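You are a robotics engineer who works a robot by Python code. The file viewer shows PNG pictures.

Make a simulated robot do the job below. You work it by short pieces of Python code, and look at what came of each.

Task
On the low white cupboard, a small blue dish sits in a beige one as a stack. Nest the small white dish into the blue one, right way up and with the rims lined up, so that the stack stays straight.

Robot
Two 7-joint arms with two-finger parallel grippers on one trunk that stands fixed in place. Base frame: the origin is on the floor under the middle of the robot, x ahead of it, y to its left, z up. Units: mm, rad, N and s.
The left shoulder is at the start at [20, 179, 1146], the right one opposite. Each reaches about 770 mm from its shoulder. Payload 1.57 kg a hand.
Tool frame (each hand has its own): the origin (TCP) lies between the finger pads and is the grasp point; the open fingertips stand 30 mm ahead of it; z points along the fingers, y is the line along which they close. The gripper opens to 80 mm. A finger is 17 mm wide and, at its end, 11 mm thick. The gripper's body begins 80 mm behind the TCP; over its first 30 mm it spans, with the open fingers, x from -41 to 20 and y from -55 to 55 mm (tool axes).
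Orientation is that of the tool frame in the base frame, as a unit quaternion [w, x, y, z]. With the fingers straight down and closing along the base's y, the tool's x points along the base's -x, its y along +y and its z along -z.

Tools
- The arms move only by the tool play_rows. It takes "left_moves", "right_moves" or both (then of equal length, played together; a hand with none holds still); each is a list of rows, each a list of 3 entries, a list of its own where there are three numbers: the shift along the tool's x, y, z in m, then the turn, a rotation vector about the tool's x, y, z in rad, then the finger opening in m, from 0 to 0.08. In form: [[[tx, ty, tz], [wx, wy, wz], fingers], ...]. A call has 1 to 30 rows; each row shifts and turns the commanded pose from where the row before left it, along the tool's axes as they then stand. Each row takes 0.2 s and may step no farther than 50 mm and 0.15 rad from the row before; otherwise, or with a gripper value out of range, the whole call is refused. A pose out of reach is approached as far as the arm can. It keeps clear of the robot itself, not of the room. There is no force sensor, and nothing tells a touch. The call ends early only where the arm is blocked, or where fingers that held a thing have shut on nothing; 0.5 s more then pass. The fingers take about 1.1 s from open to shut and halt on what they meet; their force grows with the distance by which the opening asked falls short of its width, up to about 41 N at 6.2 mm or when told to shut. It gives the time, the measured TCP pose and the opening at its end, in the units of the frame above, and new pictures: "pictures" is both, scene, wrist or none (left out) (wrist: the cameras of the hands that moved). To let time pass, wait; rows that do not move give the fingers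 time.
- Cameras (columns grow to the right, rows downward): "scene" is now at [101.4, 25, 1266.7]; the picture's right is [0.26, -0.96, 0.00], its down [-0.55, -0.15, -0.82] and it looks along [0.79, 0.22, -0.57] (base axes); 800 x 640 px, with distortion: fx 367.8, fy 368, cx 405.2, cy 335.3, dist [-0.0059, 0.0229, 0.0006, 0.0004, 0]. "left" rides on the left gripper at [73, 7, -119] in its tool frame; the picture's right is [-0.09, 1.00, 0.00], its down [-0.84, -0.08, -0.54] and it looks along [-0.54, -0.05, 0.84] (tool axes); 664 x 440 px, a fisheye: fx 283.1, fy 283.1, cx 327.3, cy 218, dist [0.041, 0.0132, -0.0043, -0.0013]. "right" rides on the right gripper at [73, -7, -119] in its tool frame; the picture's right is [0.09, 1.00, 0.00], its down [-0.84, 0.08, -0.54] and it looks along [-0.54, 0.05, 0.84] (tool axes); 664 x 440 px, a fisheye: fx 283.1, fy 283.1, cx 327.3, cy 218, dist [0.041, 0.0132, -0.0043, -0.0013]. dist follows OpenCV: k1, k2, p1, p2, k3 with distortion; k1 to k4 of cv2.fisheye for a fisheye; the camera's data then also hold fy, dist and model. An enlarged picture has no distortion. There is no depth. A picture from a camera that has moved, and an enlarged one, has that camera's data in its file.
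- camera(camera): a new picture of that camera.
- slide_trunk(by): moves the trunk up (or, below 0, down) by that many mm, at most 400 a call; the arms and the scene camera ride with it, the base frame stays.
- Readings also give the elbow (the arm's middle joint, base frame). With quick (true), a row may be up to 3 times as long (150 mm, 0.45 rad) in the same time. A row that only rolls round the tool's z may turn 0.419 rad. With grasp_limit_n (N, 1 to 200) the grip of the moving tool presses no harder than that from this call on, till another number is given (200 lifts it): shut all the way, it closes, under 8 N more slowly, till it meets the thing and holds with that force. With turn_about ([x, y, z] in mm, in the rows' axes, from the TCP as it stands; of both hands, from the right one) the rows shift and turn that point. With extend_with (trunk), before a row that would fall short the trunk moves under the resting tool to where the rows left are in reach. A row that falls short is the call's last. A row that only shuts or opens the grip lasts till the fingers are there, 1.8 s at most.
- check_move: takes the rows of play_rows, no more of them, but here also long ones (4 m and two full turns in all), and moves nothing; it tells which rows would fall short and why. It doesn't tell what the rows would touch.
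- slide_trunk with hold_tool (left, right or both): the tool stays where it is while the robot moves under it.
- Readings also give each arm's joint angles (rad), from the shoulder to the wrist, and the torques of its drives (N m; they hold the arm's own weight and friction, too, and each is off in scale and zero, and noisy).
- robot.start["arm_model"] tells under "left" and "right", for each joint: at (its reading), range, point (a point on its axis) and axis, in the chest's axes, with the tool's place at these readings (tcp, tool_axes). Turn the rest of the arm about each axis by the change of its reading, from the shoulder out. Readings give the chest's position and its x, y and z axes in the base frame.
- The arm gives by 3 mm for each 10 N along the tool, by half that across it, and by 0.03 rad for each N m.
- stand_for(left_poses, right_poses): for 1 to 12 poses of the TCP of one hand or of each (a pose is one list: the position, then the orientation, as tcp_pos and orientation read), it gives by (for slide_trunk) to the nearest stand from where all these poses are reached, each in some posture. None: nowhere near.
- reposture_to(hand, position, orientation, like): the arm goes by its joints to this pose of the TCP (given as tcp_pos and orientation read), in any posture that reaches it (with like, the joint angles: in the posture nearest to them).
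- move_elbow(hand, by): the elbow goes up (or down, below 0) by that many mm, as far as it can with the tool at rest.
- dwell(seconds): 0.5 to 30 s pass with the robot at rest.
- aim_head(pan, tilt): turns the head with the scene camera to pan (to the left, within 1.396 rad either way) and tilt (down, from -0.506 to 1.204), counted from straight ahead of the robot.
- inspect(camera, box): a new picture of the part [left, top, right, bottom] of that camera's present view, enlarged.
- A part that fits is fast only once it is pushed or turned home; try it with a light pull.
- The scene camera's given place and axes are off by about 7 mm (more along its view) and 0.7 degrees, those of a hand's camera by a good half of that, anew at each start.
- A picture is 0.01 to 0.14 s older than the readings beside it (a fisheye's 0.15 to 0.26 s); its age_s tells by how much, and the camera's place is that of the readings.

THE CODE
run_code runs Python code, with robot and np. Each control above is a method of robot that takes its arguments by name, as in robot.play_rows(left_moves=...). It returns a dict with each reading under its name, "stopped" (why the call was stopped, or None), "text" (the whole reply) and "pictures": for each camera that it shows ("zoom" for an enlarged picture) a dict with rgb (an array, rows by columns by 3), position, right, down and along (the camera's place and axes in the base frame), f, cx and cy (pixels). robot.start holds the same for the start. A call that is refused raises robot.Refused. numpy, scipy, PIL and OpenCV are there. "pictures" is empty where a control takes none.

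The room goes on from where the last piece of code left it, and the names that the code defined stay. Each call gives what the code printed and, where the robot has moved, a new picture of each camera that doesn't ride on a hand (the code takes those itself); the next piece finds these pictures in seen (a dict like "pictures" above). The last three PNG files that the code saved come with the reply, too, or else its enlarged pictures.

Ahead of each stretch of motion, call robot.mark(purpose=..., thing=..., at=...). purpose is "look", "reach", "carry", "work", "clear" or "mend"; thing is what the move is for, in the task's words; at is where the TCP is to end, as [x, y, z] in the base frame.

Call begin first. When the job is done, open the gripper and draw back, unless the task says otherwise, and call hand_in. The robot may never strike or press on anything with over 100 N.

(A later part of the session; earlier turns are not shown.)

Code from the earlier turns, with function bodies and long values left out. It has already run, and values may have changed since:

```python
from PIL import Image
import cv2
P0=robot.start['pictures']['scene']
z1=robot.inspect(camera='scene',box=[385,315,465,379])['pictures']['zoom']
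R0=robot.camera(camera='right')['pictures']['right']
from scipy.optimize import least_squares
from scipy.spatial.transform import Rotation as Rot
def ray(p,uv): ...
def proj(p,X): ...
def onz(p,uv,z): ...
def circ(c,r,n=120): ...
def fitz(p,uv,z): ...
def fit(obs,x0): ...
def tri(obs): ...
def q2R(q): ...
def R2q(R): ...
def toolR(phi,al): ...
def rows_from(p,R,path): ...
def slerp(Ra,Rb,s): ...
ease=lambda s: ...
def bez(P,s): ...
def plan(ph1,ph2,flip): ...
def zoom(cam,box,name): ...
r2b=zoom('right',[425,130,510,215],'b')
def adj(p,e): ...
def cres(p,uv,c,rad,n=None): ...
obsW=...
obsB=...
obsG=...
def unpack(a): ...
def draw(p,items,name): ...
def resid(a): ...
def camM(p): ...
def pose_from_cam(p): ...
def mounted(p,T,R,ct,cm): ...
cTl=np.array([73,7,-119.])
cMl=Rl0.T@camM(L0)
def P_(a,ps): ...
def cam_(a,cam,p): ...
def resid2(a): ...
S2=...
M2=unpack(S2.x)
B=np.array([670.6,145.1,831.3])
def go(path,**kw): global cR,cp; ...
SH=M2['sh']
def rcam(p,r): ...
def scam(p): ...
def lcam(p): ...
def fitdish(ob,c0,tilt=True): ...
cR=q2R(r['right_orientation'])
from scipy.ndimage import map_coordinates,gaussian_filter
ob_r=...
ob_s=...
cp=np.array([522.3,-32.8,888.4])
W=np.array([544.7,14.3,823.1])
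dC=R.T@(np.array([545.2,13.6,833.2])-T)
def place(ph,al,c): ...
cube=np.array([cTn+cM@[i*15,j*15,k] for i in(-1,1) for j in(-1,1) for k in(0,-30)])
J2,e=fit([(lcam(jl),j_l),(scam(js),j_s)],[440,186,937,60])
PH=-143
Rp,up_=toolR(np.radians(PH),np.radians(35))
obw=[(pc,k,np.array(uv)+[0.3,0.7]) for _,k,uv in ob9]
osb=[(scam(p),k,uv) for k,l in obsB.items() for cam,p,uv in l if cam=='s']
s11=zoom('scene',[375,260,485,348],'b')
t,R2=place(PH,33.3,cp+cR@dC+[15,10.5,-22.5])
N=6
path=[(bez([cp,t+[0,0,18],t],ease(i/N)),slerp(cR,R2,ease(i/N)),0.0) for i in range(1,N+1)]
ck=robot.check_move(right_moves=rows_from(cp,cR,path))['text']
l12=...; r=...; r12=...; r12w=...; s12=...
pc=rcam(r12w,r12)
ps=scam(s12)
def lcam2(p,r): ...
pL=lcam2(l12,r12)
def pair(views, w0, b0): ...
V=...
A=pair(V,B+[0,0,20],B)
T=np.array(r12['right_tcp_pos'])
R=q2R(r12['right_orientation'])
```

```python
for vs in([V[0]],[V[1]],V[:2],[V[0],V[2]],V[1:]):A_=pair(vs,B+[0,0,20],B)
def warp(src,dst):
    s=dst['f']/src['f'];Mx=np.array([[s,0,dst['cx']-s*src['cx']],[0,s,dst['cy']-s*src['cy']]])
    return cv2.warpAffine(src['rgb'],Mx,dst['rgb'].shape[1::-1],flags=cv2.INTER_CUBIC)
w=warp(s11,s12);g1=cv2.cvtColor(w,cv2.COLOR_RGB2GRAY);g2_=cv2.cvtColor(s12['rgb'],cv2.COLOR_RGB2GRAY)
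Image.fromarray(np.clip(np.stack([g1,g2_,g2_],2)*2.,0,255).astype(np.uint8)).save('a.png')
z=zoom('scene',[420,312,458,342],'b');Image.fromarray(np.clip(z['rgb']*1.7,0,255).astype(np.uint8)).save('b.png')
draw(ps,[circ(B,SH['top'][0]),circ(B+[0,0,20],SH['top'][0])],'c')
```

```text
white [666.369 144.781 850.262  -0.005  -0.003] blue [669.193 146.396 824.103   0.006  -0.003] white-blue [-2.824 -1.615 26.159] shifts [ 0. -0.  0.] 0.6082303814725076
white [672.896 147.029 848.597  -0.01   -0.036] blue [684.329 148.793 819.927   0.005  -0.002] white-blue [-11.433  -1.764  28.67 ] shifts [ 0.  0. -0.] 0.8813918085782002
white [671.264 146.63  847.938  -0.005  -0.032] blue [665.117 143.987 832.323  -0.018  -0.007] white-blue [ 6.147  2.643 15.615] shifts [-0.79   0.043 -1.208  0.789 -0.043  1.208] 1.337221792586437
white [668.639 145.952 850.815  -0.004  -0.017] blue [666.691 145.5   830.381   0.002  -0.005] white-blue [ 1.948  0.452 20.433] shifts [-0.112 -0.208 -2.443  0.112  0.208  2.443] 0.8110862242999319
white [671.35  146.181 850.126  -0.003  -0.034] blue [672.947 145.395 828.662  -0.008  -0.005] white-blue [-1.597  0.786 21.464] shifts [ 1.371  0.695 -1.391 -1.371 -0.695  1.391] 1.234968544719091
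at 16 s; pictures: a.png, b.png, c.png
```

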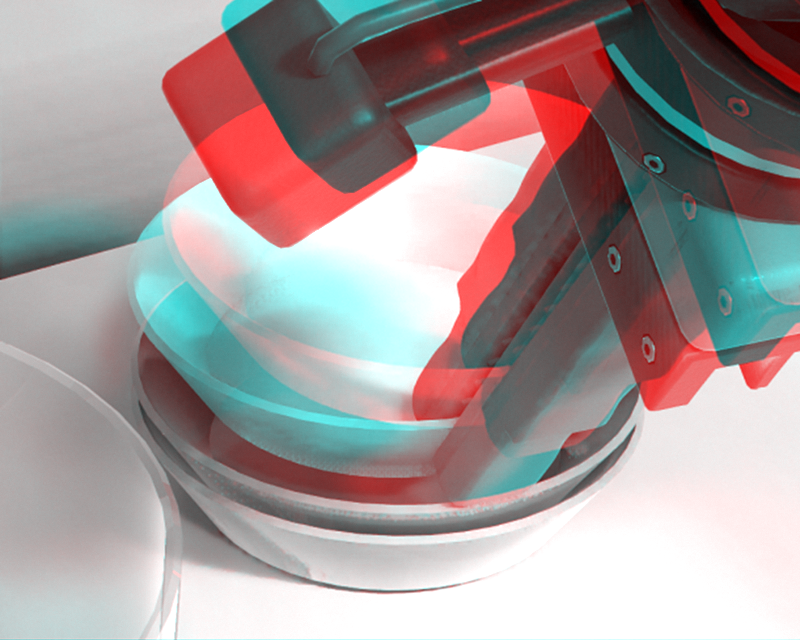

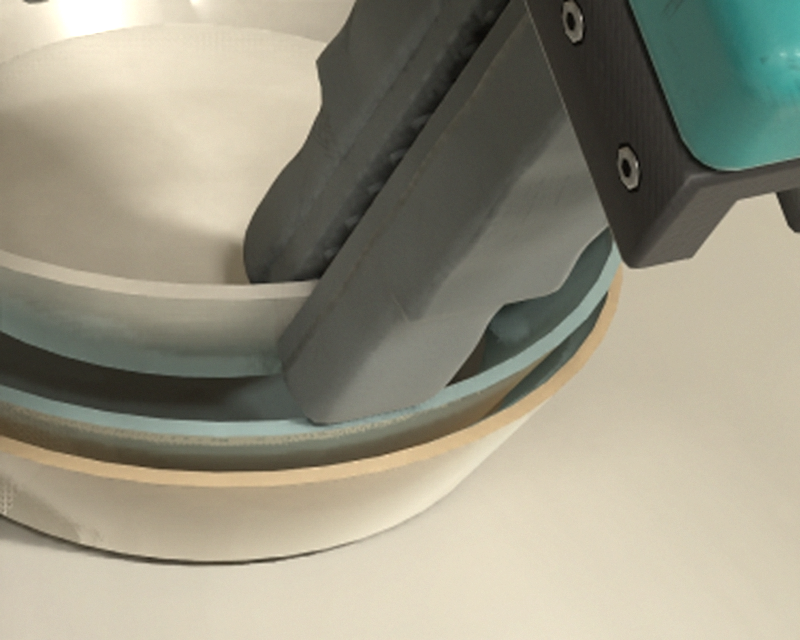

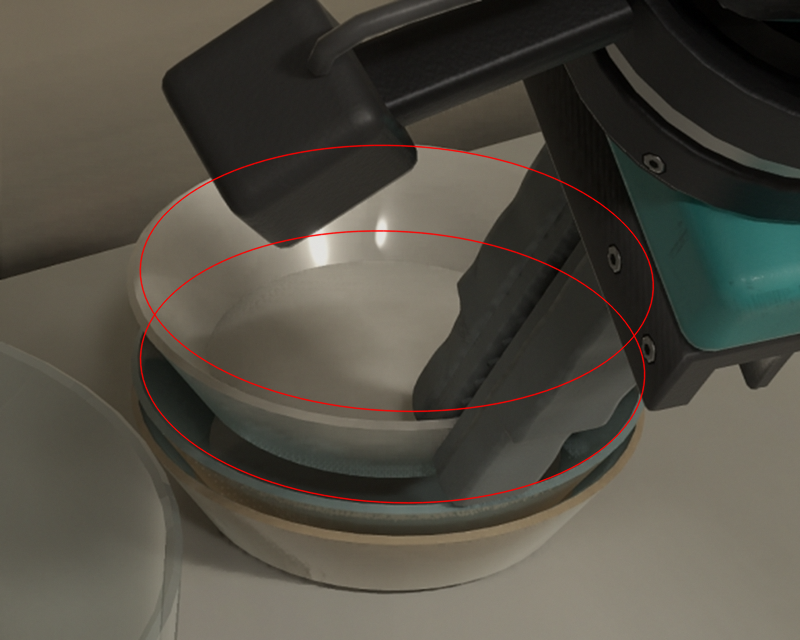

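```python
pz=scam(z)
V2=V+[(pz,[('top',[(10,253),(100,271),(200,281),(300,281)]),('out',[(10,270),(100,288),(200,298),(290,297)])],[('top',[(10,387),(100,408),(200,419),(280,420),(450,391),(530,349),(590,285)]),('out',[(10,402),(100,422),(200,433),(280,434),(380,424),(450,404),(530,364),(600,293)])])]
def f(a):
    o=[];D=[np.zeros(3),a[10:13],a[13:16],a[10:13]]
    for (p,ow,ob),d in zip(V2,D):
        for c,n,oo,sc in((a[0:3],a[3:5],ow,a[16]),(a[5:8],a[8:10],ob,a[17])):
            for k,uv in oo:o.append(cres(p,uv,c+d-Rot.from_rotvec([*n,0]).apply([0,0,SH[k][1]]),SH[k][0]+sc,n)/1.5)
    o+=[a[10:13]/4,a[13:16]/5,(a[8:10]-[.006,-.003])/.004,a[16:18]/1]
    o.append((proj(pz,T+R@[8.07,-1.8,29.5]+a[10:13])[0]-[281,355])/4)
    o.append((R.T@(a[:3]-T)-dC)/1.)
    return np.concatenate(o)
s=least_squares(f,np.r_[B+[0,0,20],0,0,B,0,0,np.zeros(8)],x_scale=np.r_[[1,1,1,.01,.01]*2,np.ones(8)],loss='soft_l1');a=s.x
print(a,np.std(s.fun),'\nwhite-blue',a[:3]-a[5:8],'blue rim in tool',R.T@(a[5:8]+(48.8+a[17])*up_-T),s.fun[-5:])
```

```text
[667.688 145.871 848.888  -0.001  -0.03  662.444 144.633 831.704   0.003
   0.009  -0.306  -0.226   3.383  -3.053   2.607   7.909  -0.629  -1.131] 1.669484167613727 
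white-blue [ 5.244  1.238 17.184] blue rim in tool [  1.773 -12.858  26.161] [ 0.473 -2.507  0.323  0.153  0.104]
at 16 s; pictures: none, as the robot has not moved
```

```python
t=cp-2.5*cR[:,2]
robot.mark(purpose='clear',thing='small white dish',at=t.round(1).tolist())
r=go([(t,cR,0.0),(t,cR,0.0),(t,cR,0.024)]);r13=r
r13w=zoom('right',[275,95,465,285],'a');s13=zoom('scene',[385,280,470,348],'b');l13=zoom('left',[195,230,295,330],'c')
```

```text
None {'time': 17.2, 'right_tcp_pos': [621.0, 111.8, 862.5], 'right_orientation': [0.126, 0.428, 0.858, 0.256], 'right_width': 24.0, 'right_joint angles': [1.428, -0.208, -1.3, 0.431, -1.881, 0.988, -1.602], 'right_joint torques': [16.23, -0.86, 3.13, 2.02, 0.0, -0.64, 0.23], 'right_elbow': [298.0, -89.7, 1050.5], 'chest position': [0.8, 0.5, 1082.4]}
cmd [624.831 110.739 865.018] [0.128 0.427 0.857 0.256]
at 17 s; pictures: scene, a.png, b.png, c.png
```

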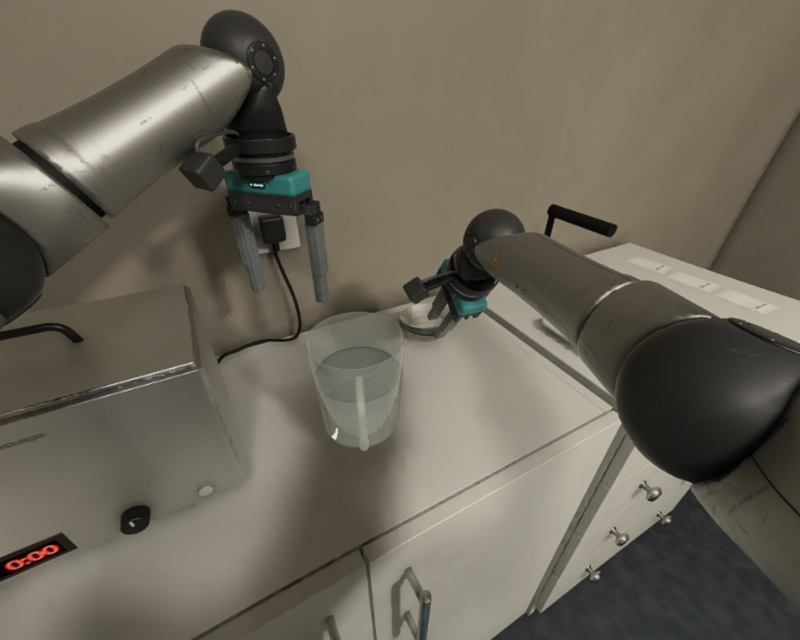

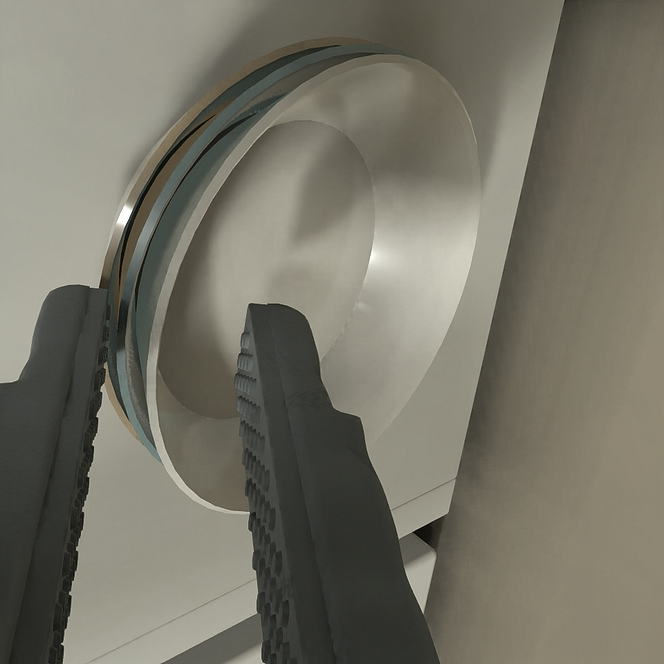

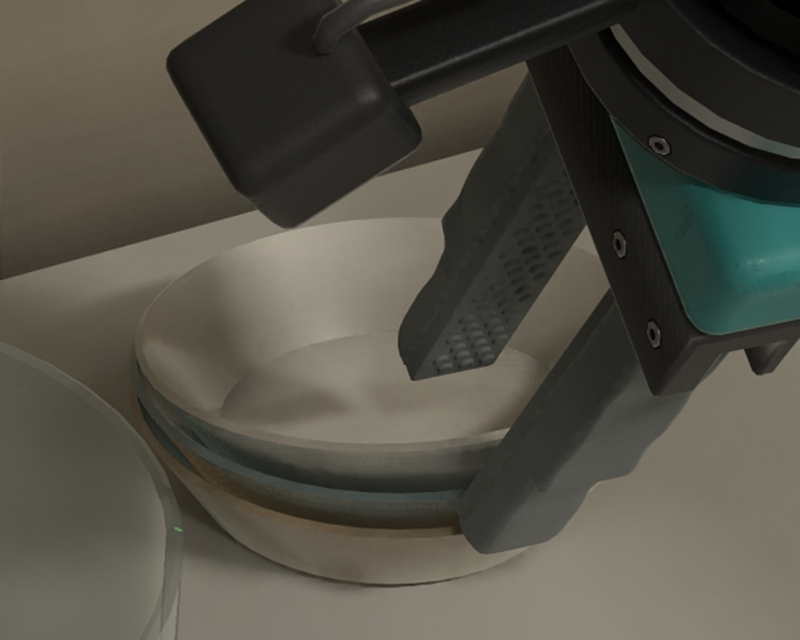

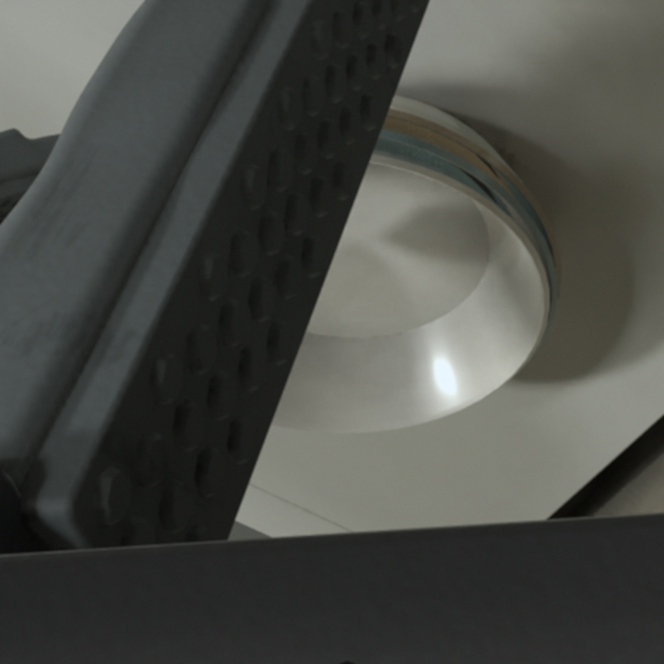

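```python
def br(z,name,k=1.5):Image.fromarray(np.clip(z['rgb']*k,0,255).astype(np.uint8)).save(name+'.png')
r14w=zoom('right',[285,100,440,255],'a');s14=zoom('scene',[392,295,460,350],'b');br(s14,'b');l14=zoom('left',[205,235,290,320],'c')
```

```text
at 17 s; pictures: a.png, b.png, c.png
```

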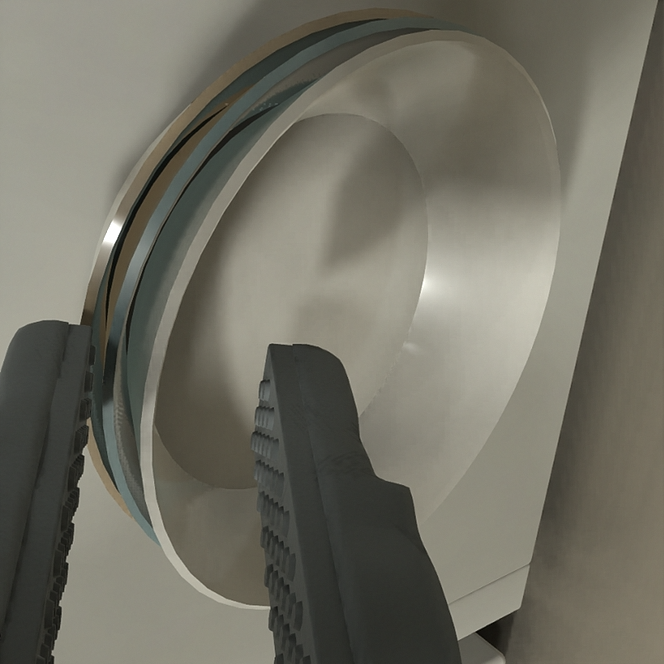

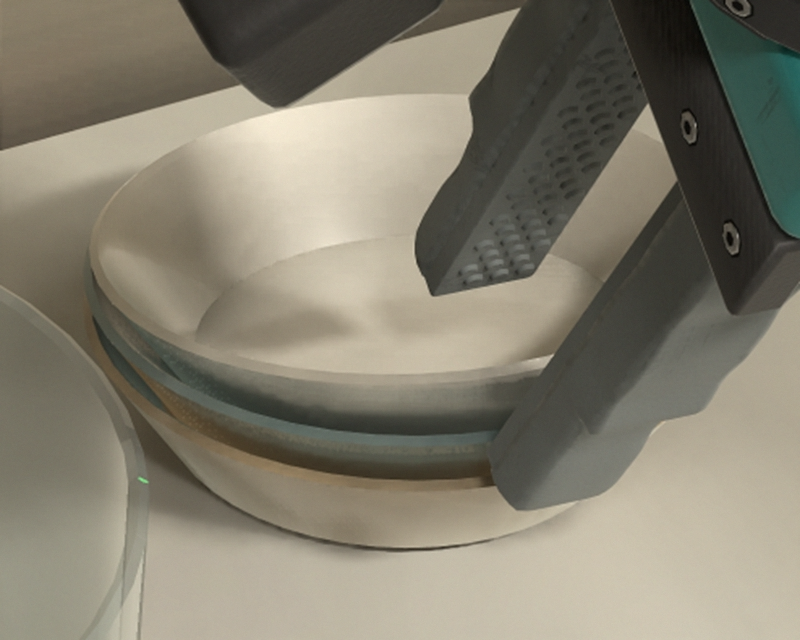

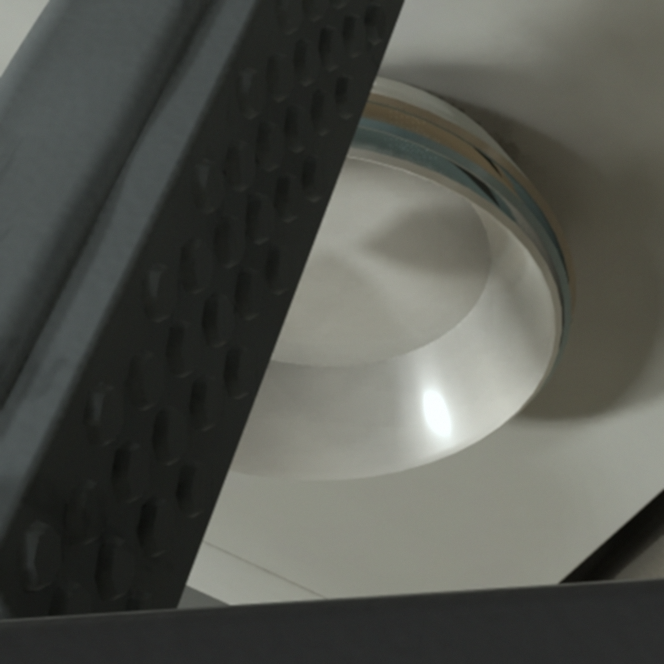

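```python
pc=rcam(r14w,r13);ps=scam(s14);pL=lcam2(l14,r13)
Wr=[(pc,'top',[(153,450),(160,375),(183,290),(220,215),(275,143),(335,87),(400,48),(450,40),(520,70),(548,120),(560,200),(553,280),(528,365),(490,442),(440,505),(162,520),(195,578)]),(pc,'out',[(139,450),(146,370),(170,285),(210,205),(265,132),(325,76),(390,39),(440,29),(150,520),(185,580),(235,606)]),(pc,'floor',[(330,113),(385,130),(420,180),(428,240),(415,310),(390,370),(175,460),(225,488)])]
Ws=[(ps,'top',[(125,184),(190,140),(265,112),(350,96),(430,94),(99,255),(130,303),(200,343),(300,367),(420,374),(520,362)]),(ps,'out',[(89,250),(112,302),(190,350),(300,378),(420,385),(520,374)]),(ps,'floor',[(200,325),(250,274),(330,246),(400,237),(580,268)])]
Wl=[(pL,'top',[(235,471),(310,480),(390,474),(460,450),(515,413),(547,365)]),(pL,'out',[(355,147),(420,164),(480,196),(530,240),(563,305)]),(pL,'floor',[(275,362),(340,366),(410,353),(465,320),(491,262)])]
Br=[(pc,'out',[(102,400),(112,320),(137,245),(175,175),(230,108),(290,57),(350,26),(410,15),(108,460),(130,515)]),(pc,'top',[(113,400),(124,320),(149,245),(186,178),(240,114),(298,66)])]
Bs=[(ps,'out',[(85,285),(115,345),(190,400),(290,435),(400,448),(485,444)]),(ps,'top',[(130,345),(200,393),(295,424),(400,436),(485,431)])]
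Gr=[(pc,'out',[(85,295),(105,228),(145,160),(200,93),(260,45),(320,17),(375,8),(93,455),(115,500)])]
Gs=[(ps,'out',[(88,335),(120,390),(190,442),(290,476),(400,491),(485,487)]),(ps,'base',[(230,503),(300,534),(400,548),(480,541)])]
for n,o in(('Wr',Wr),('Ws',Ws),('Wl',Wl),('Br',Br),('Bs',Bs),('Gr',Gr),('Gs',Gs)):
    x,e=fitdish(o,B+[0,0,{'W':8,'B':0,'G':-8}[n[0]]]);nn=Rot.from_rotvec([x[3],x[4],0]).apply([0,0,1])
    print(n,x[:3],'tilt',np.degrees(np.hypot(*nn[:2])).round(1),'high side az',np.degrees(np.arctan2(-nn[1],-nn[0])).round(),round(e,2))
```

```text
Wr [668.331 145.186 836.71 ] tilt 7.3 high side az -131.0 1.36
Ws [665.628 143.6   842.549] tilt 6.9 high side az -135.0 0.98
Wl [671.371 145.057 836.695] tilt 6.4 high side az -129.0 0.83
Br [667.51  145.972 831.288] tilt 1.7 high side az -113.0 0.54
Bs [657.435 142.008 842.967] tilt 2.1 high side az -61.0 0.32
Gr [667.858 146.284 826.501] tilt 4.1 high side az 2.0 0.84
Gs [672.723 146.391 823.577] tilt 0.3 high side az -70.0 0.39
at 17 s; pictures: none, as the robot has not moved
```

```python
T=np.array(r13['right_tcp_pos']);R=q2R(r13['right_orientation'])
uu=lambda az:np.array([np.cos(np.radians(az)),np.sin(np.radians(az)),0])
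for n,o in(('Wr',Wr),('Ws',Ws),('Wl',Wl),('all',Wr+Ws+Wl),('Br',Br)):
    x,e=fitdish(o,B+[0,0,8]);P=x[:3]+Rot.from_rotvec([x[3],x[4],0]).apply(49.4*uu(-134)-[0,0,.6])
    print(n,P,R.T@(P-T),round(e,2))
print('seat',B+[2,1,7.3]+49.4*uu(-134)-[0,0,.6],R.T@(B+[2,1,7.3]+49.4*uu(-134)-[0,0,.6]-T))
# original pitch of blue over beige, taken as coaxial and level
for cam,p,ob,og in (('r',cam_(S2.x,'r',r2b),obsB['out'][0][2],obsG['out'][0][2]),('s',scam(z1),obsB['out'][1][2],obsG['out'][1][2])):
    s=least_squares(lambda a:np.r_[cres(p,ob,[a[0],a[1],821.8+a[2]],a[3]),cres(p,og,[a[0],a[1],821.8],a[4])],[670,145,7,50,50]);print(cam,s.x,np.std(s.fun))
```

```text
Wr [634.23  109.894 842.393] [-9.547 -3.095 21.96 ] 1.36
Ws [631.514 108.268 847.898] [-9.194 -2.722 15.631] 0.98
Wl [637.207 109.712 841.618] [-11.487  -1.618  23.843] 0.83
all [632.796 109.714 844.781] [-8.821 -2.84  19.277] 7.14
Br [633.194 110.439 832.027] [-8.519 -9.182 30.369] 0.54
seat [638.284 110.565 838.   ] [-11.466  -2.446  27.624]
r [671.883 146.031   6.772  49.688  50.164] 1.0090219587986746
s [670.982 145.675   7.061  49.917  49.81 ] 1.4954950271901266
at 17 s; pictures: none, as the robot has not moved
```

```python
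off=np.array([3.7,-.85,2.4])
Pa=np.array([633.3,109.8,843.8]);dv=np.r_[-np.tan(np.radians(15))*uu(-134)[:2],-1]
tipo=np.array([0,1.5,29.5])
tc=lambda P:P-cR@tipo+off
H=tc(Pa-5*cR[:,2])
path=[(cp+(H-cp)*s,cR,0.024) for s in(.35,.85,1)]+[(H,cR,0.0)]+[(tc(Pa-1.5*cR[:,2]),cR,0.0)]+[(tc(Pa+d*dv),cR,0.0) for d in(1.5,3.5,5,6)]
ck=robot.check_move(right_moves=rows_from(cp,cR,path+[(tc(Pa+10*dv),cR,0.)]))['text'];print(ck)
if ck.startswith('every'):
    robot.mark(purpose='work',thing='small white dish',at=(path[-1][0]-off).round(1).tolist())
    r=go(path);r15=r
    r15w=zoom('right',[285,100,440,255],'a');s15=zoom('scene',[392,295,460,350],'b');br(s15,'b');l15=zoom('left',[205,235,290,320],'c')
```

```text
every row is in reach
None {'time': 19.8, 'right_tcp_pos': [620.9, 99.6, 863.4], 'right_orientation': [0.126, 0.429, 0.858, 0.255], 'right_width': 0.0, 'right_joint angles': [1.412, -0.119, -1.319, 0.581, -1.899, 1.007, -1.532], 'right_joint torques': [16.16, -1.35, 3.76, 1.81, -0.07, -0.7, 0.22], 'right_elbow': [301.6, -117.5, 1043.6], 'chest position': [0.8, 0.4, 1082.4]}
cmd [624.181  99.605 864.033] [0.128 0.427 0.857 0.256]
at 20 s; pictures: scene, a.png, b.png, c.png
```

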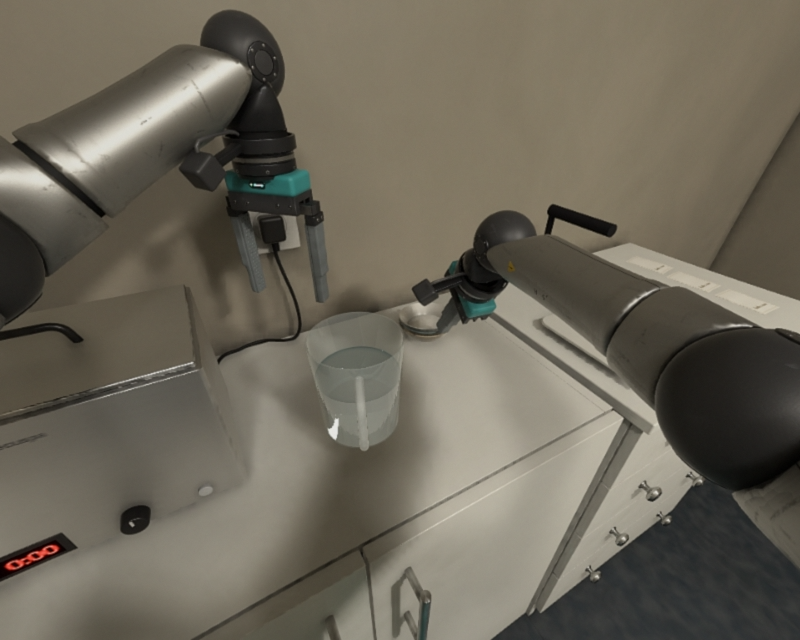

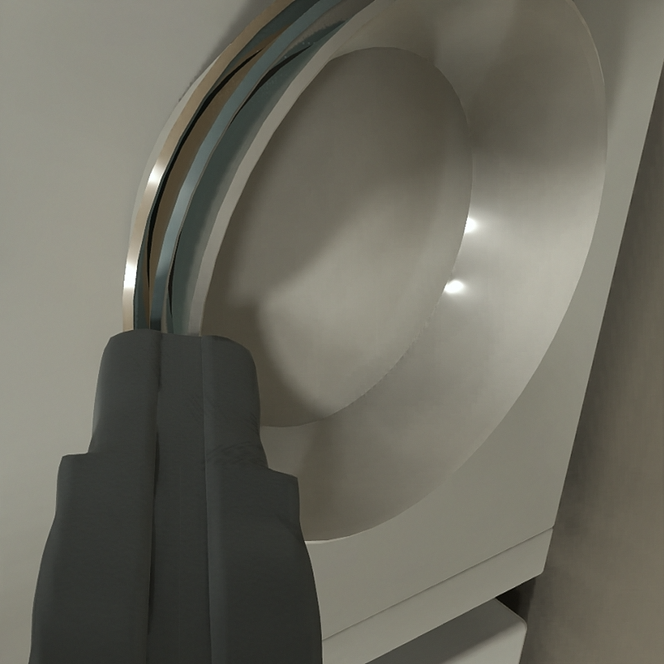

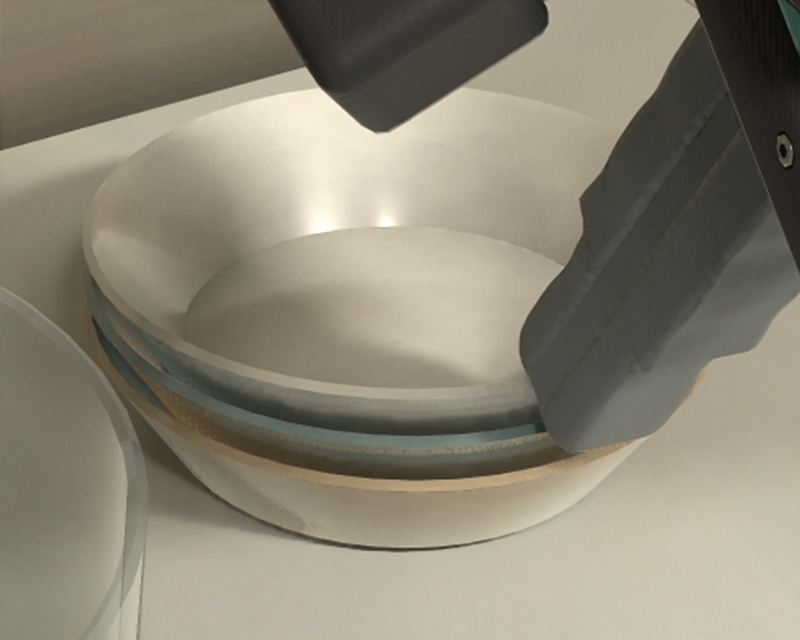

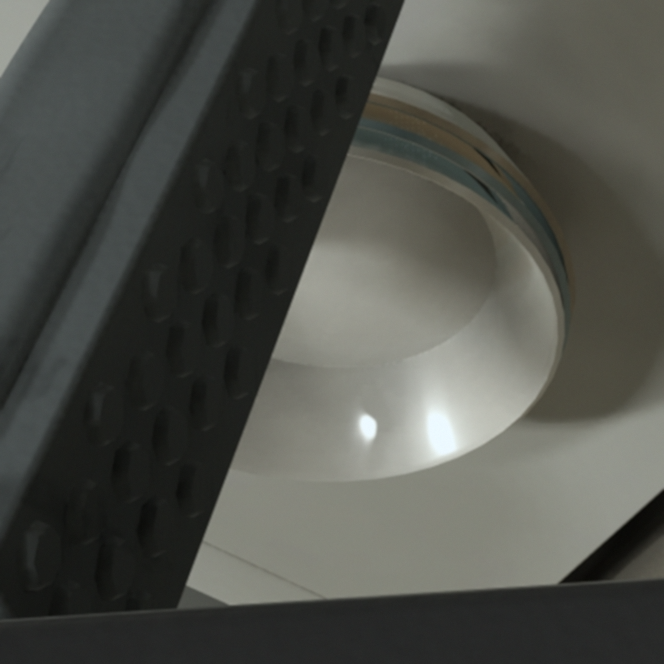

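```python
def tilt(n,o,c):
    x,e=fitdish(o,c);nn=Rot.from_rotvec([x[3],x[4],0]).apply([0,0,1])
    print(n,x[:3],'tilt',np.degrees(np.hypot(*nn[:2])).round(1),'high side az',np.degrees(np.arctan2(-nn[1],-nn[0])).round(),round(e,2));return x
pc=rcam(r15w,r15);ps=scam(s15);pL=lcam2(l15,r15)
tilt('r',[(pc,'top',[(203,320),(222,240),(255,163),(300,93),(350,40),(598,55),(607,130),(599,220),(572,310),(530,392),(470,468),(400,520),(340,540)]),(pc,'out',[(190,320),(208,240),(242,160),(290,85),(340,32)]),(pc,'floor',[(385,47),(440,72),(470,140),(464,230),(435,315),(385,383),(300,426)])],B+[0,0,8])
tilt('s',[(ps,'top',[(120,170),(190,121),(270,94),(480,90),(560,105),(92,240),(125,300),(200,350),(300,380),(420,389),(510,381)]),(ps,'out',[(82,240),(108,300),(190,357),(300,391),(420,400),(510,392)]),(ps,'floor',[(185,320),(230,267),(310,236),(400,227),(490,237),(550,261)])],B+[0,0,8])
tilt('l',[(pL,'top',[(235,470),(310,481),(390,476),(460,454),(520,415),(552,365)]),(pL,'out',[(355,143),(420,160),(480,191),(535,238),(568,305)]),(pL,'floor',[(275,362),(340,367),(410,356),(470,322),(497,262)])],B+[0,0,8]);
```

```text
r [670.194 145.853 835.521] tilt 5.5 high side az -130.0 1.69
s [668.795 145.312 839.906] tilt 3.4 high side az -146.0 1.25
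l [670.844 146.277 837.059] tilt 5.8 high side az -126.0 0.89
at 20 s; pictures: none, as the robot has not moved
```

```python
path=[(tc(Pa+d*dv),cR,0.0) for d in(7.5,9,10)]
robot.mark(purpose='work',thing='small white dish',at=(path[-1][0]-off).round(1).tolist())
r=go(path);r16=r
r16w=zoom('right',[290,85,445,240],'a');s16=zoom('scene',[392,295,460,350],'b');br(s16,'b');l16=zoom('left',[205,235,290,320],'c')
```

```text
None {'time': 20.6, 'right_tcp_pos': [622.1, 101.6, 860.0], 'right_orientation': [0.126, 0.429, 0.858, 0.255], 'right_width': 0.0, 'right_joint angles': [1.41, -0.143, -1.316, 0.532, -1.894, 0.995, -1.56], 'right_joint torques': [15.94, -1.48, 3.8, 1.94, 0.05, -0.74, 0.18], 'right_elbow': [303.1, -112.8, 1042.4], 'chest position': [0.7, 0.4, 1082.4]}
cmd [624.925 100.376 860.033] [0.128 0.427 0.857 0.256]
at 21 s; pictures: scene, a.png, b.png, c.png
```

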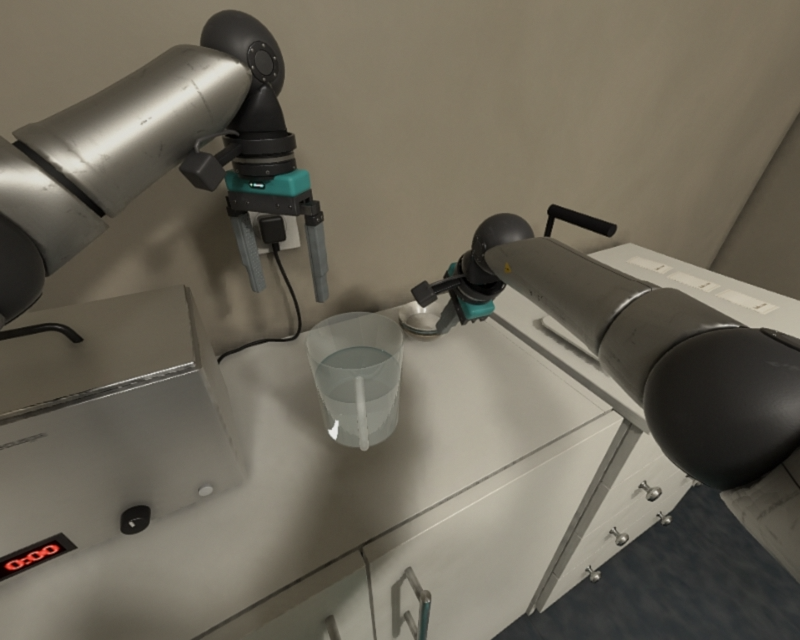

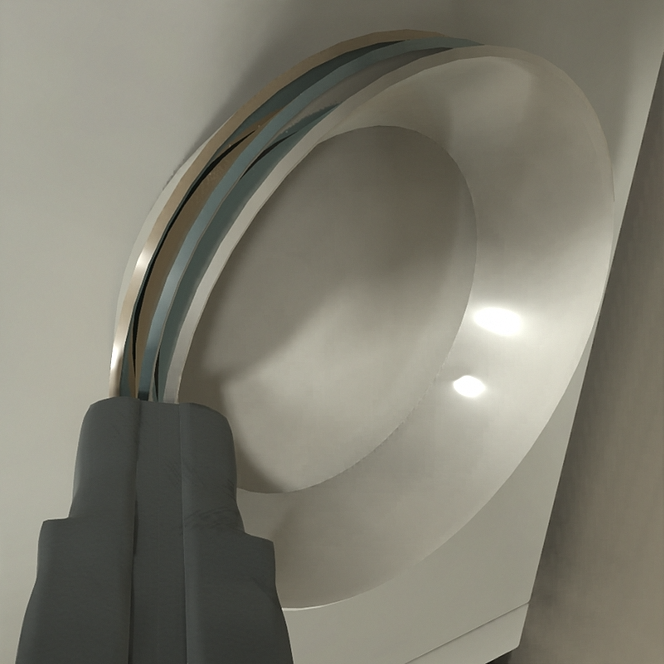

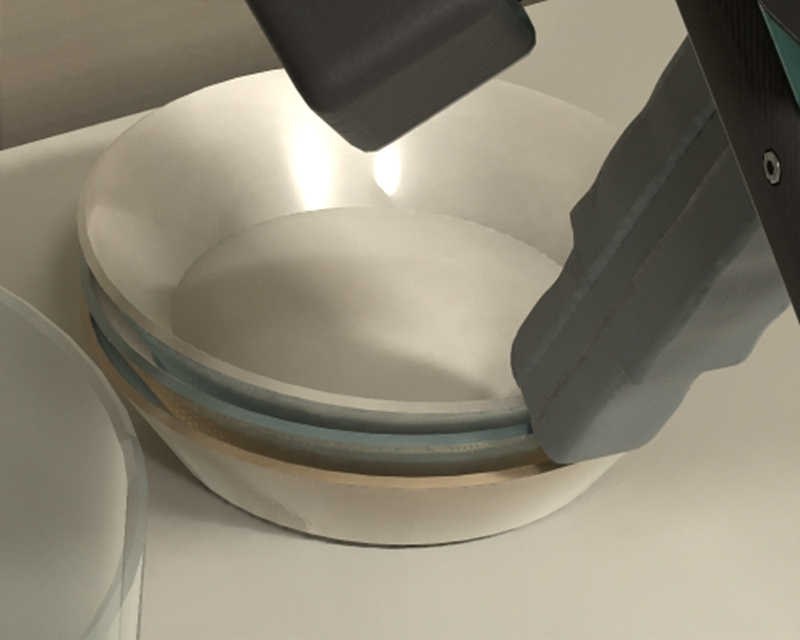

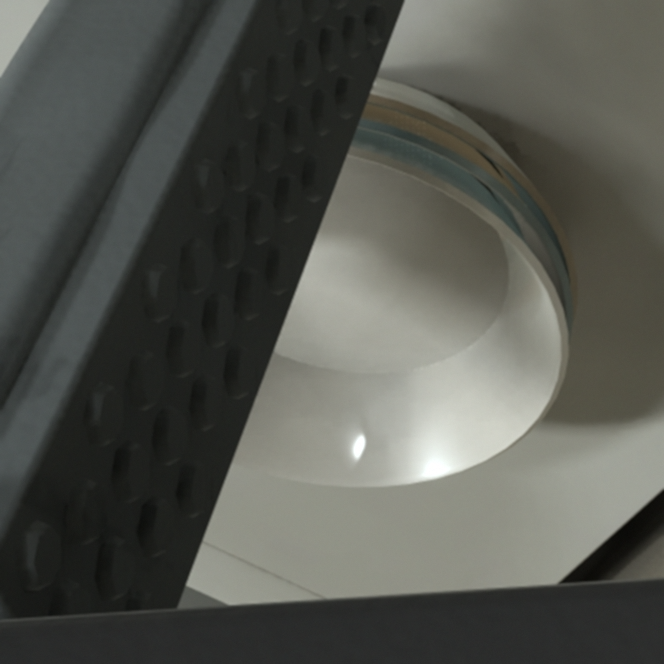

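```python
def snap(o,x,w=3.5):
    # move hand-picked points to the strongest edge along the fitted circle's normal
    out=[]
    for p,k,uv in o:
        im=gaussian_filter(p['rgb'].astype(float),(1.2,1.2,0))
        Rd=Rot.from_rotvec([x[3],x[4],0]).as_matrix()
        C=proj(p,x[:3]+circ([0,0,-SH[k][1]],SH[k][0],721)@Rd.T);new=[]
        for q in np.array(uv,float):
            i=min(np.argmin(np.linalg.norm(C-q,axis=1)),719);t_=C[i+1]-C[i];t_/=np.linalg.norm(t_);n=np.array([-t_[1],t_[0]])
            s=np.arange(-w-1,w+1.01,.25);G=q+s[:,None,None]*n+np.arange(-5,6)[None,:,None]*t_
            pr=np.stack([map_coordinates(im[...,c],[G[...,1],G[...,0]],order=3,mode='nearest').mean(1) for c in range(3)],1)
            gr=np.linalg.norm(pr[8:]-pr[:-8],axis=1);j=np.argmax(gr)
            if 0<j<len(gr)-1 and gr[j]>2:new.append(q+s[4+j]*n)
        if new:out.append((p,k,new))
    return out
def meas(n,o,c):
    x,_=fitdish(o,c);o2=snap(o,x);return tilt(n+' (%d pts)'%sum(len(i[2]) for i in o2),o2,c)
pc=rcam(r16w,r16);ps=scam(s16);pL=lcam2(l16,r16)
meas('W r',[(pc,'top',[(180,380),(202,305),(238,232),(285,165),(345,107),(410,70),(480,56),(605,150),(614,220),(604,300),(577,382),(535,462),(475,536),(405,586),(340,606)]),(pc,'out',[(166,380),(189,300),(226,225),(275,157),(337,98),(405,59),(480,45)]),(pc,'floor',[(385,125),(445,151),(477,220),(470,300),(440,380),(390,445),(300,490)])],B+[0,0,8])
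meas('W s',[(ps,'top',[(115,148),(180,98),(260,72),(510,83),(570,102),(87,225),(120,290),(200,350),(300,386),(420,402),(510,397)]),(ps,'out',[(77,225),(103,290),(190,357),(300,397),(420,413),(510,408)]),(ps,'floor',[(173,305),(215,247),(290,214),(380,206),(470,219),(545,255)])],B+[0,0,8])
meas('W l',[(pL,'top',[(235,467),(310,484),(390,485),(460,469),(520,433),(553,385)]),(pL,'out',[(355,146),(420,166),(480,199),(535,250),(570,335)]),(pL,'floor',[(280,356),(340,372),(410,368),(475,337),(508,275)])],B+[0,0,8])
meas('B r',[(pc,'out',[(138,385),(156,305),(190,228),(240,157),(300,98),(370,54),(440,38)]),(pc,'top',[(150,385),(168,305),(201,232),(249,164),(307,106),(375,64)])],B)
meas('B s',[(ps,'out',[(83,285),(113,345),(190,399),(290,433),(400,446),(485,442)]),(ps,'top',[(128,344),(200,392),(295,422),(400,434),(485,429)])],B)
meas('G r',[(pc,'out',[(108,385),(122,305),(155,225),(205,150),(265,88),(335,46),(410,29)])],B-[0,0,7])
meas('G s',[(ps,'out',[(88,335),(120,390),(190,441),(290,474),(400,488),(485,484),(560,467)]),(ps,'base',[(230,502),(300,532),(400,546),(480,539)])],B-[0,0,7])
print('reference: the white dish flat on the cupboard')
meas('ref r',ob_r,W);meas('ref s',ob_s,W);meas('ref l',[(lcam(p),k,uv) for k,l in obsW.items() for cam,p,uv in l if cam=='l'],W);meas('blue at start s',osb,B);
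```

```text
W r (17 pts) [671.192 147.258 835.878] tilt 2.2 high side az 152.0 2.05
W s (21 pts) [671.981 147.193 838.633] tilt 2.4 high side az 92.0 0.36
W l (14 pts) [669.518 147.547 838.688] tilt 2.3 high side az 126.0 1.07
B r (10 pts) [655.384 139.162 855.777] tilt 9.9 high side az -51.0 0.49
B s (11 pts) [681.63  149.748 824.659] tilt 0.8 high side az 162.0 0.36
G r (6 pts) [671.479 147.186 820.8  ] tilt 1.0 high side az 157.0 0.03
G s (10 pts) [673.729 147.255 823.503] tilt 0.3 high side az 65.0 1.14
reference: the white dish flat on the cupboard
ref r (29 pts) [543.646  13.997 823.247] tilt 0.6 high side az -152.0 0.96
ref s (26 pts) [545.207  14.447 823.823] tilt 0.2 high side az 139.0 1.05
ref l (19 pts) [539.104   1.169 819.964] tilt 1.1 high side az -32.0 1.26
blue at start s (17 pts) [670.479 145.82  830.862] tilt 0.2 high side az 53.0 0.21
at 21 s; pictures: none, as the robot has not moved
```

```python
t=cp+[-15,-45,70]
N=6
path=[(bez([cp,cp+[-8,-8,35],t],ease(i/N)),cR,[0,0,.02,.04,.06,.08][i-1]) for i in range(1,N+1)]
for p,R_,_ in path:
    X=p-off+cube@R_.T;print(np.hypot(np.maximum(np.linalg.norm(X[:,:2]-J2[:2],axis=1)-J2[3],0),np.maximum(X[:,2]-J2[2],0)).min().round(),end=' ')
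ck=robot.check_move(right_moves=rows_from(cp,cR,path))['text'];print(ck)
if ck.startswith('every'):
    robot.mark(purpose='clear',thing='small white dish',at=(t-off).round(1).tolist())
    r=go(path,pictures='wrist');r17=r
    c=proj(r['pictures']['right'],B+[2,2,0])[0];print(c)
    r17w=zoom('right',[int(c[0]-62),int(c[1]-62),int(c[0]+62),int(c[1]+62)],'a');s17=zoom('scene',[392,295,460,350],'b');br(s17,'b');l17=zoom('left',[205,235,290,320],'c')
```

```text
29.0 40.0 52.0 69.0 85.0 92.0 every row is in reach
None {'time': 22.3, 'right_tcp_pos': [607.6, 55.2, 928.4], 'right_orientation': [0.129, 0.428, 0.857, 0.257], 'right_width': 79.5, 'right_joint angles': [1.494, 0.115, -1.306, 0.949, -1.885, 1.157, -1.395], 'right_joint torques': [16.42, -0.35, 5.38, 1.07, 0.01, -0.59, 0.15], 'right_elbow': [310.7, -185.1, 1068.2], 'chest position': [0.8, 0.5, 1082.4]}
cmd [609.925  55.376 930.033] [0.128 0.427 0.857 0.256]
[367.604 100.995]
at 22 s; pictures: scene, a.png, b.png, c.png
```

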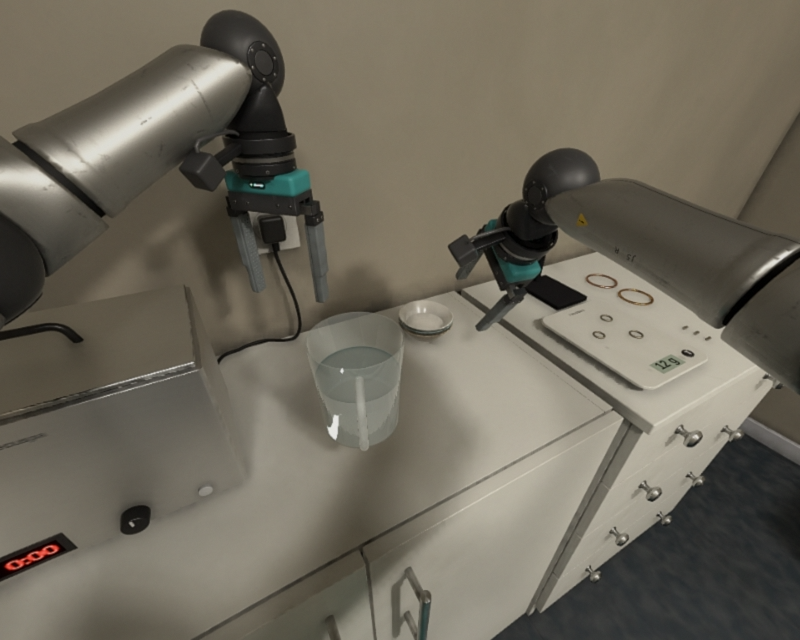

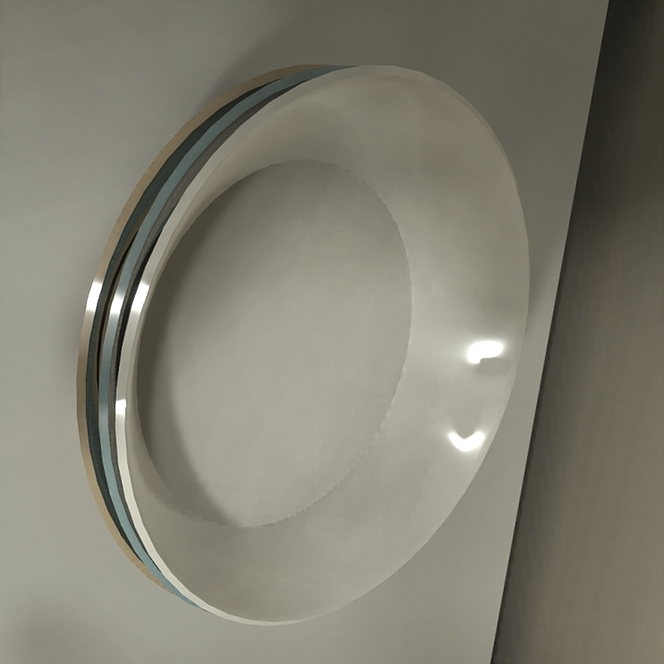

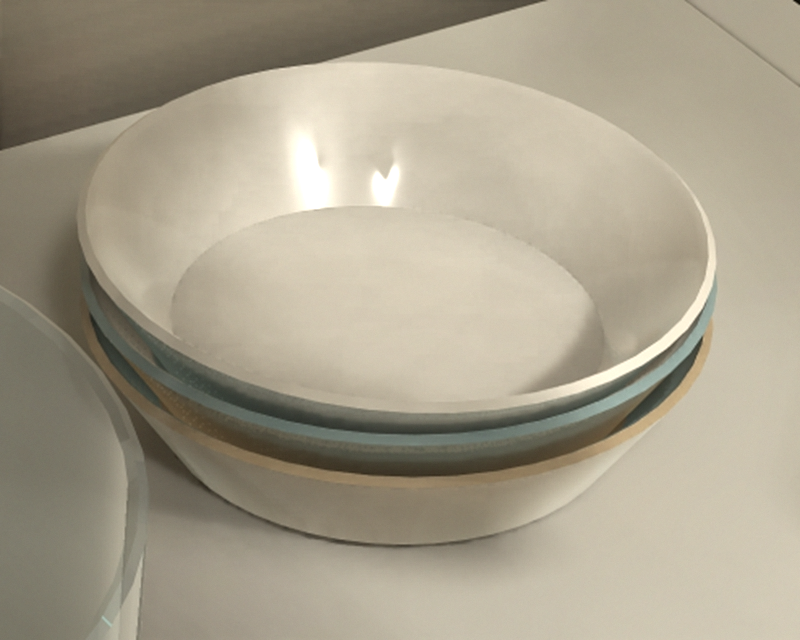

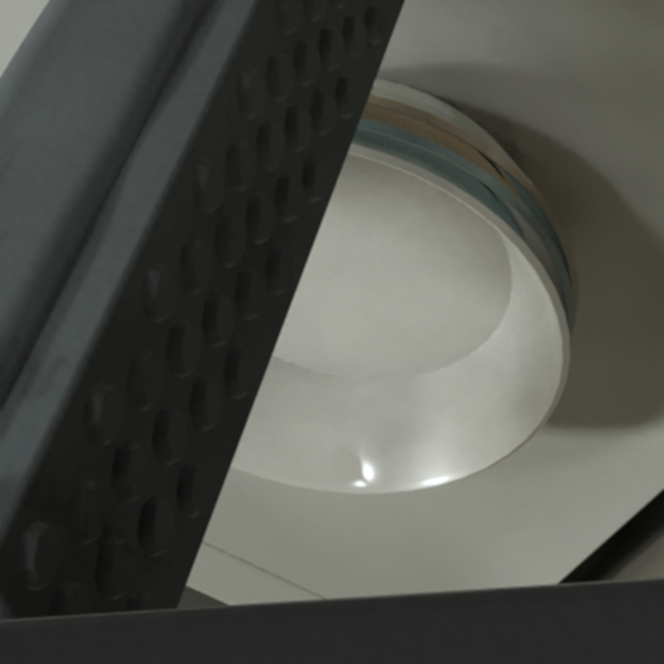

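```python
pc=rcam(r17w,r17);ps=scam(s17);pL=lcam2(l17,r17)
WS=[(ps,'top',[(115,148),(180,98),(260,72),(350,62),(440,67),(510,81),(580,107),(650,153),(87,225),(120,290),(200,350),(300,386),(420,402),(510,397),(600,372),(670,328),(705,265)]),(ps,'out',[(77,225),(103,290),(190,357),(300,397),(420,413),(510,408),(605,382),(680,333),(716,262)]),(ps,'floor',[(173,305),(215,247),(290,214),(380,206),(470,219),(545,255),(595,310)])]
WR=[(pc,'top',[(125,410),(137,325),(162,245),(200,172),(255,114),(315,83),(490,130),(517,190),(529,270),(520,355),(492,440),(447,520),(390,580),(330,613),(135,490),(165,560)]),(pc,'out',[(115,410),(127,322),(152,241),(192,166),(248,107),(312,76),(125,495),(157,567),(210,612)]),(pc,'floor',[(305,160),(372,188),(410,270),(404,360),(375,435),(325,495),(245,526),(150,460),(137,380),(165,265),(230,186)])]
xs=meas('W s',WS,B+[0,0,8]);xr=meas('W r',WR,B+[0,0,8])
xl=meas('W l',[(pL,'top',[(235,469),(310,489),(390,492),(460,477),(520,440),(553,392)]),(pL,'out',[(355,143),(420,165),(480,199),(535,252),(571,345)]),(pL,'floor',[(280,360),(340,376),(410,373),(475,343),(511,280)])],B+[0,0,8])
BS=[(ps,'out',[(81,280),(113,345),(190,399),(290,433),(400,446),(485,442),(580,420),(660,378),(708,322)]),(ps,'top',[(128,344),(200,392),(295,422),(400,434),(485,429),(580,407),(655,368)])]
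GS=[(ps,'out',[(86,335),(120,390),(190,441),(290,474),(400,488),(485,484),(560,467),(640,430),(700,372)]),(ps,'top',[(135,390),(200,435),(295,464),(400,477),(485,473),(560,457),(635,421)]),(ps,'base',[(230,502),(300,532),(400,545),(480,539),(550,513)])]
xb=meas('B s',BS,B);xg=meas('G s',GS,B-[0,0,7])
meas('B r',[(pc,'out',[(98,405),(108,315),(134,232),(175,158),(230,103),(290,72),(110,495),(145,570)])],B)
meas('G r',[(pc,'out',[(77,400),(86,305),(113,222),(155,152),(212,98),(280,68),(90,490),(125,560)])],B-[0,0,7]);
```

```text
W s (31 pts) [673.199 147.569 837.859] tilt 2.4 high side az 88.0 0.69
W r (32 pts) [667.423 146.198 838.203] tilt 1.3 high side az 101.0 2.31
W l (14 pts) [668.635 148.357 840.194] tilt 2.7 high side az 94.0 0.18
B s (16 pts) [673.363 147.152 830.586] tilt 0.8 high side az -150.0 0.33
G s (20 pts) [671.758 146.801 825.108] tilt 0.4 high side az 30.0 0.23
B r (6 pts) [678.794 152.932 795.654] tilt 16.5 high side az -162.0 0.38
G r (7 pts) [667.78  145.197 824.854] tilt 0.6 high side az -72.0 0.1
at 22 s; pictures: none, as the robot has not moved
```

```python
print('plug',tri([(P0,(280,268)),(R0,(622,727-440))]),'socket',tri([(P0,(298,236)),(R0,(620,762-440))]))
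lp=np.array(r17['left_tcp_pos']);lR=q2R(r17['left_orientation'])
ul=uu(166);al=np.radians(31);Z=np.array([0,0,1.])
xl_=np.cos(al)*ul-np.sin(al)*Z;zl_=-np.sin(al)*ul-np.cos(al)*Z
RL=np.stack([xl_,np.cross(zl_,xl_),zl_],1)
Q=np.array([672,147.2,840.])+48.8*uu(82);edge=np.array([8.3,0,29.7])
dq=np.r_[-np.tan(np.radians(13))*uu(82)[:2],-1]
tl=lambda d:Q+d*dq-RL@edge
N=12
e_=tl(-2)
lpath=[(bez([lp,lp+[120,-40,0],e_+[0,6,65],e_],ease(i/N)),slerp(lR,RL,ease(min(1,i/(N-2)))),max(0,0.08*(1-i/7))) for i in range(1,N+1)]
cubel=np.array([cTl+cMl@[i*15,j*15,k] for i in(-1,1) for j in(-1,1) for k in(0,-30)])
jd=lambda X:np.hypot(np.maximum(np.linalg.norm(X[:,:2]-J2[:2],axis=1)-J2[3],0),np.maximum(X[:,2]-J2[2],0)).min().round()
Tr=np.array(r17['right_tcp_pos']);Rr=q2R(r17['right_orientation'])
hand=lambda w:np.array([[x,y,z] for x in(-9,9) for y in(-w-14,w+14) for z in(30,0,-40)]+[[x,y,z] for x in(-41,20) for y in(-55,0,55) for z in(-80,-110,-140)])
XR=Tr+np.vstack([hand(40),cube])@Rr.T
for p,R_,w in lpath:
    X=p+hand(min(40,w*500+12))@R_.T;Xc=p+cubel@R_.T;XA=np.vstack([X,Xc])
    print(p.round(),'jug hand',jd(X),'cam',jd(Xc),'wall',((965-XA[:,0]-XA[:,1])/1.414).min().round(),'other hand',np.linalg.norm(XA[:,None]-XR[None],axis=2).min().round())
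lrows=rows_from(lp,lR,lpath);print(max(np.linalg.norm(x[0]) for x in lrows))
print(robot.check_move(left_moves=rows_from(lp,lR,lpath+[(tl(5),RL,0)]))['text'])
```

```text
plug [ 589.373  373.461 1006.196] socket [ 621.495  349.606 1052.71 ]
[482. 283. 989.] jug hand 18.0 cam 165.0 wall 74.0 other hand 135.0
[501. 277. 988.] jug hand 21.0 cam 158.0 wall 67.0 other hand 129.0
[528. 267. 985.] jug hand 36.0 cam 147.0 wall 58.0 other hand 121.0
[559. 255. 979.] jug hand 61.0 cam 133.0 wall 48.0 other hand 113.0
[590. 242. 969.] jug hand 88.0 cam 114.0 wall 39.0 other hand 108.0
[618. 229. 955.] jug hand 108.0 cam 93.0 wall 31.0 other hand 97.0
[640. 218. 938.] jug hand 106.0 cam 73.0 wall 27.0 other hand 91.0
[656. 209. 919.] jug hand 105.0 cam 59.0 wall 24.0 other hand 84.0
[665. 203. 901.] jug hand 99.0 cam 43.0 wall 23.0 other hand 70.0
[670. 200. 886.] jug hand 94.0 cam 36.0 wall 23.0 other hand 62.0
[671. 198. 876.] jug hand 89.0 cam 35.0 wall 24.0 other hand 57.0
[671. 198. 872.] jug hand 87.0 cam 35.0 wall 24.0 other hand 55.0
0.03531724863367003
every row is in reach
at 22 s; pictures: scene
```

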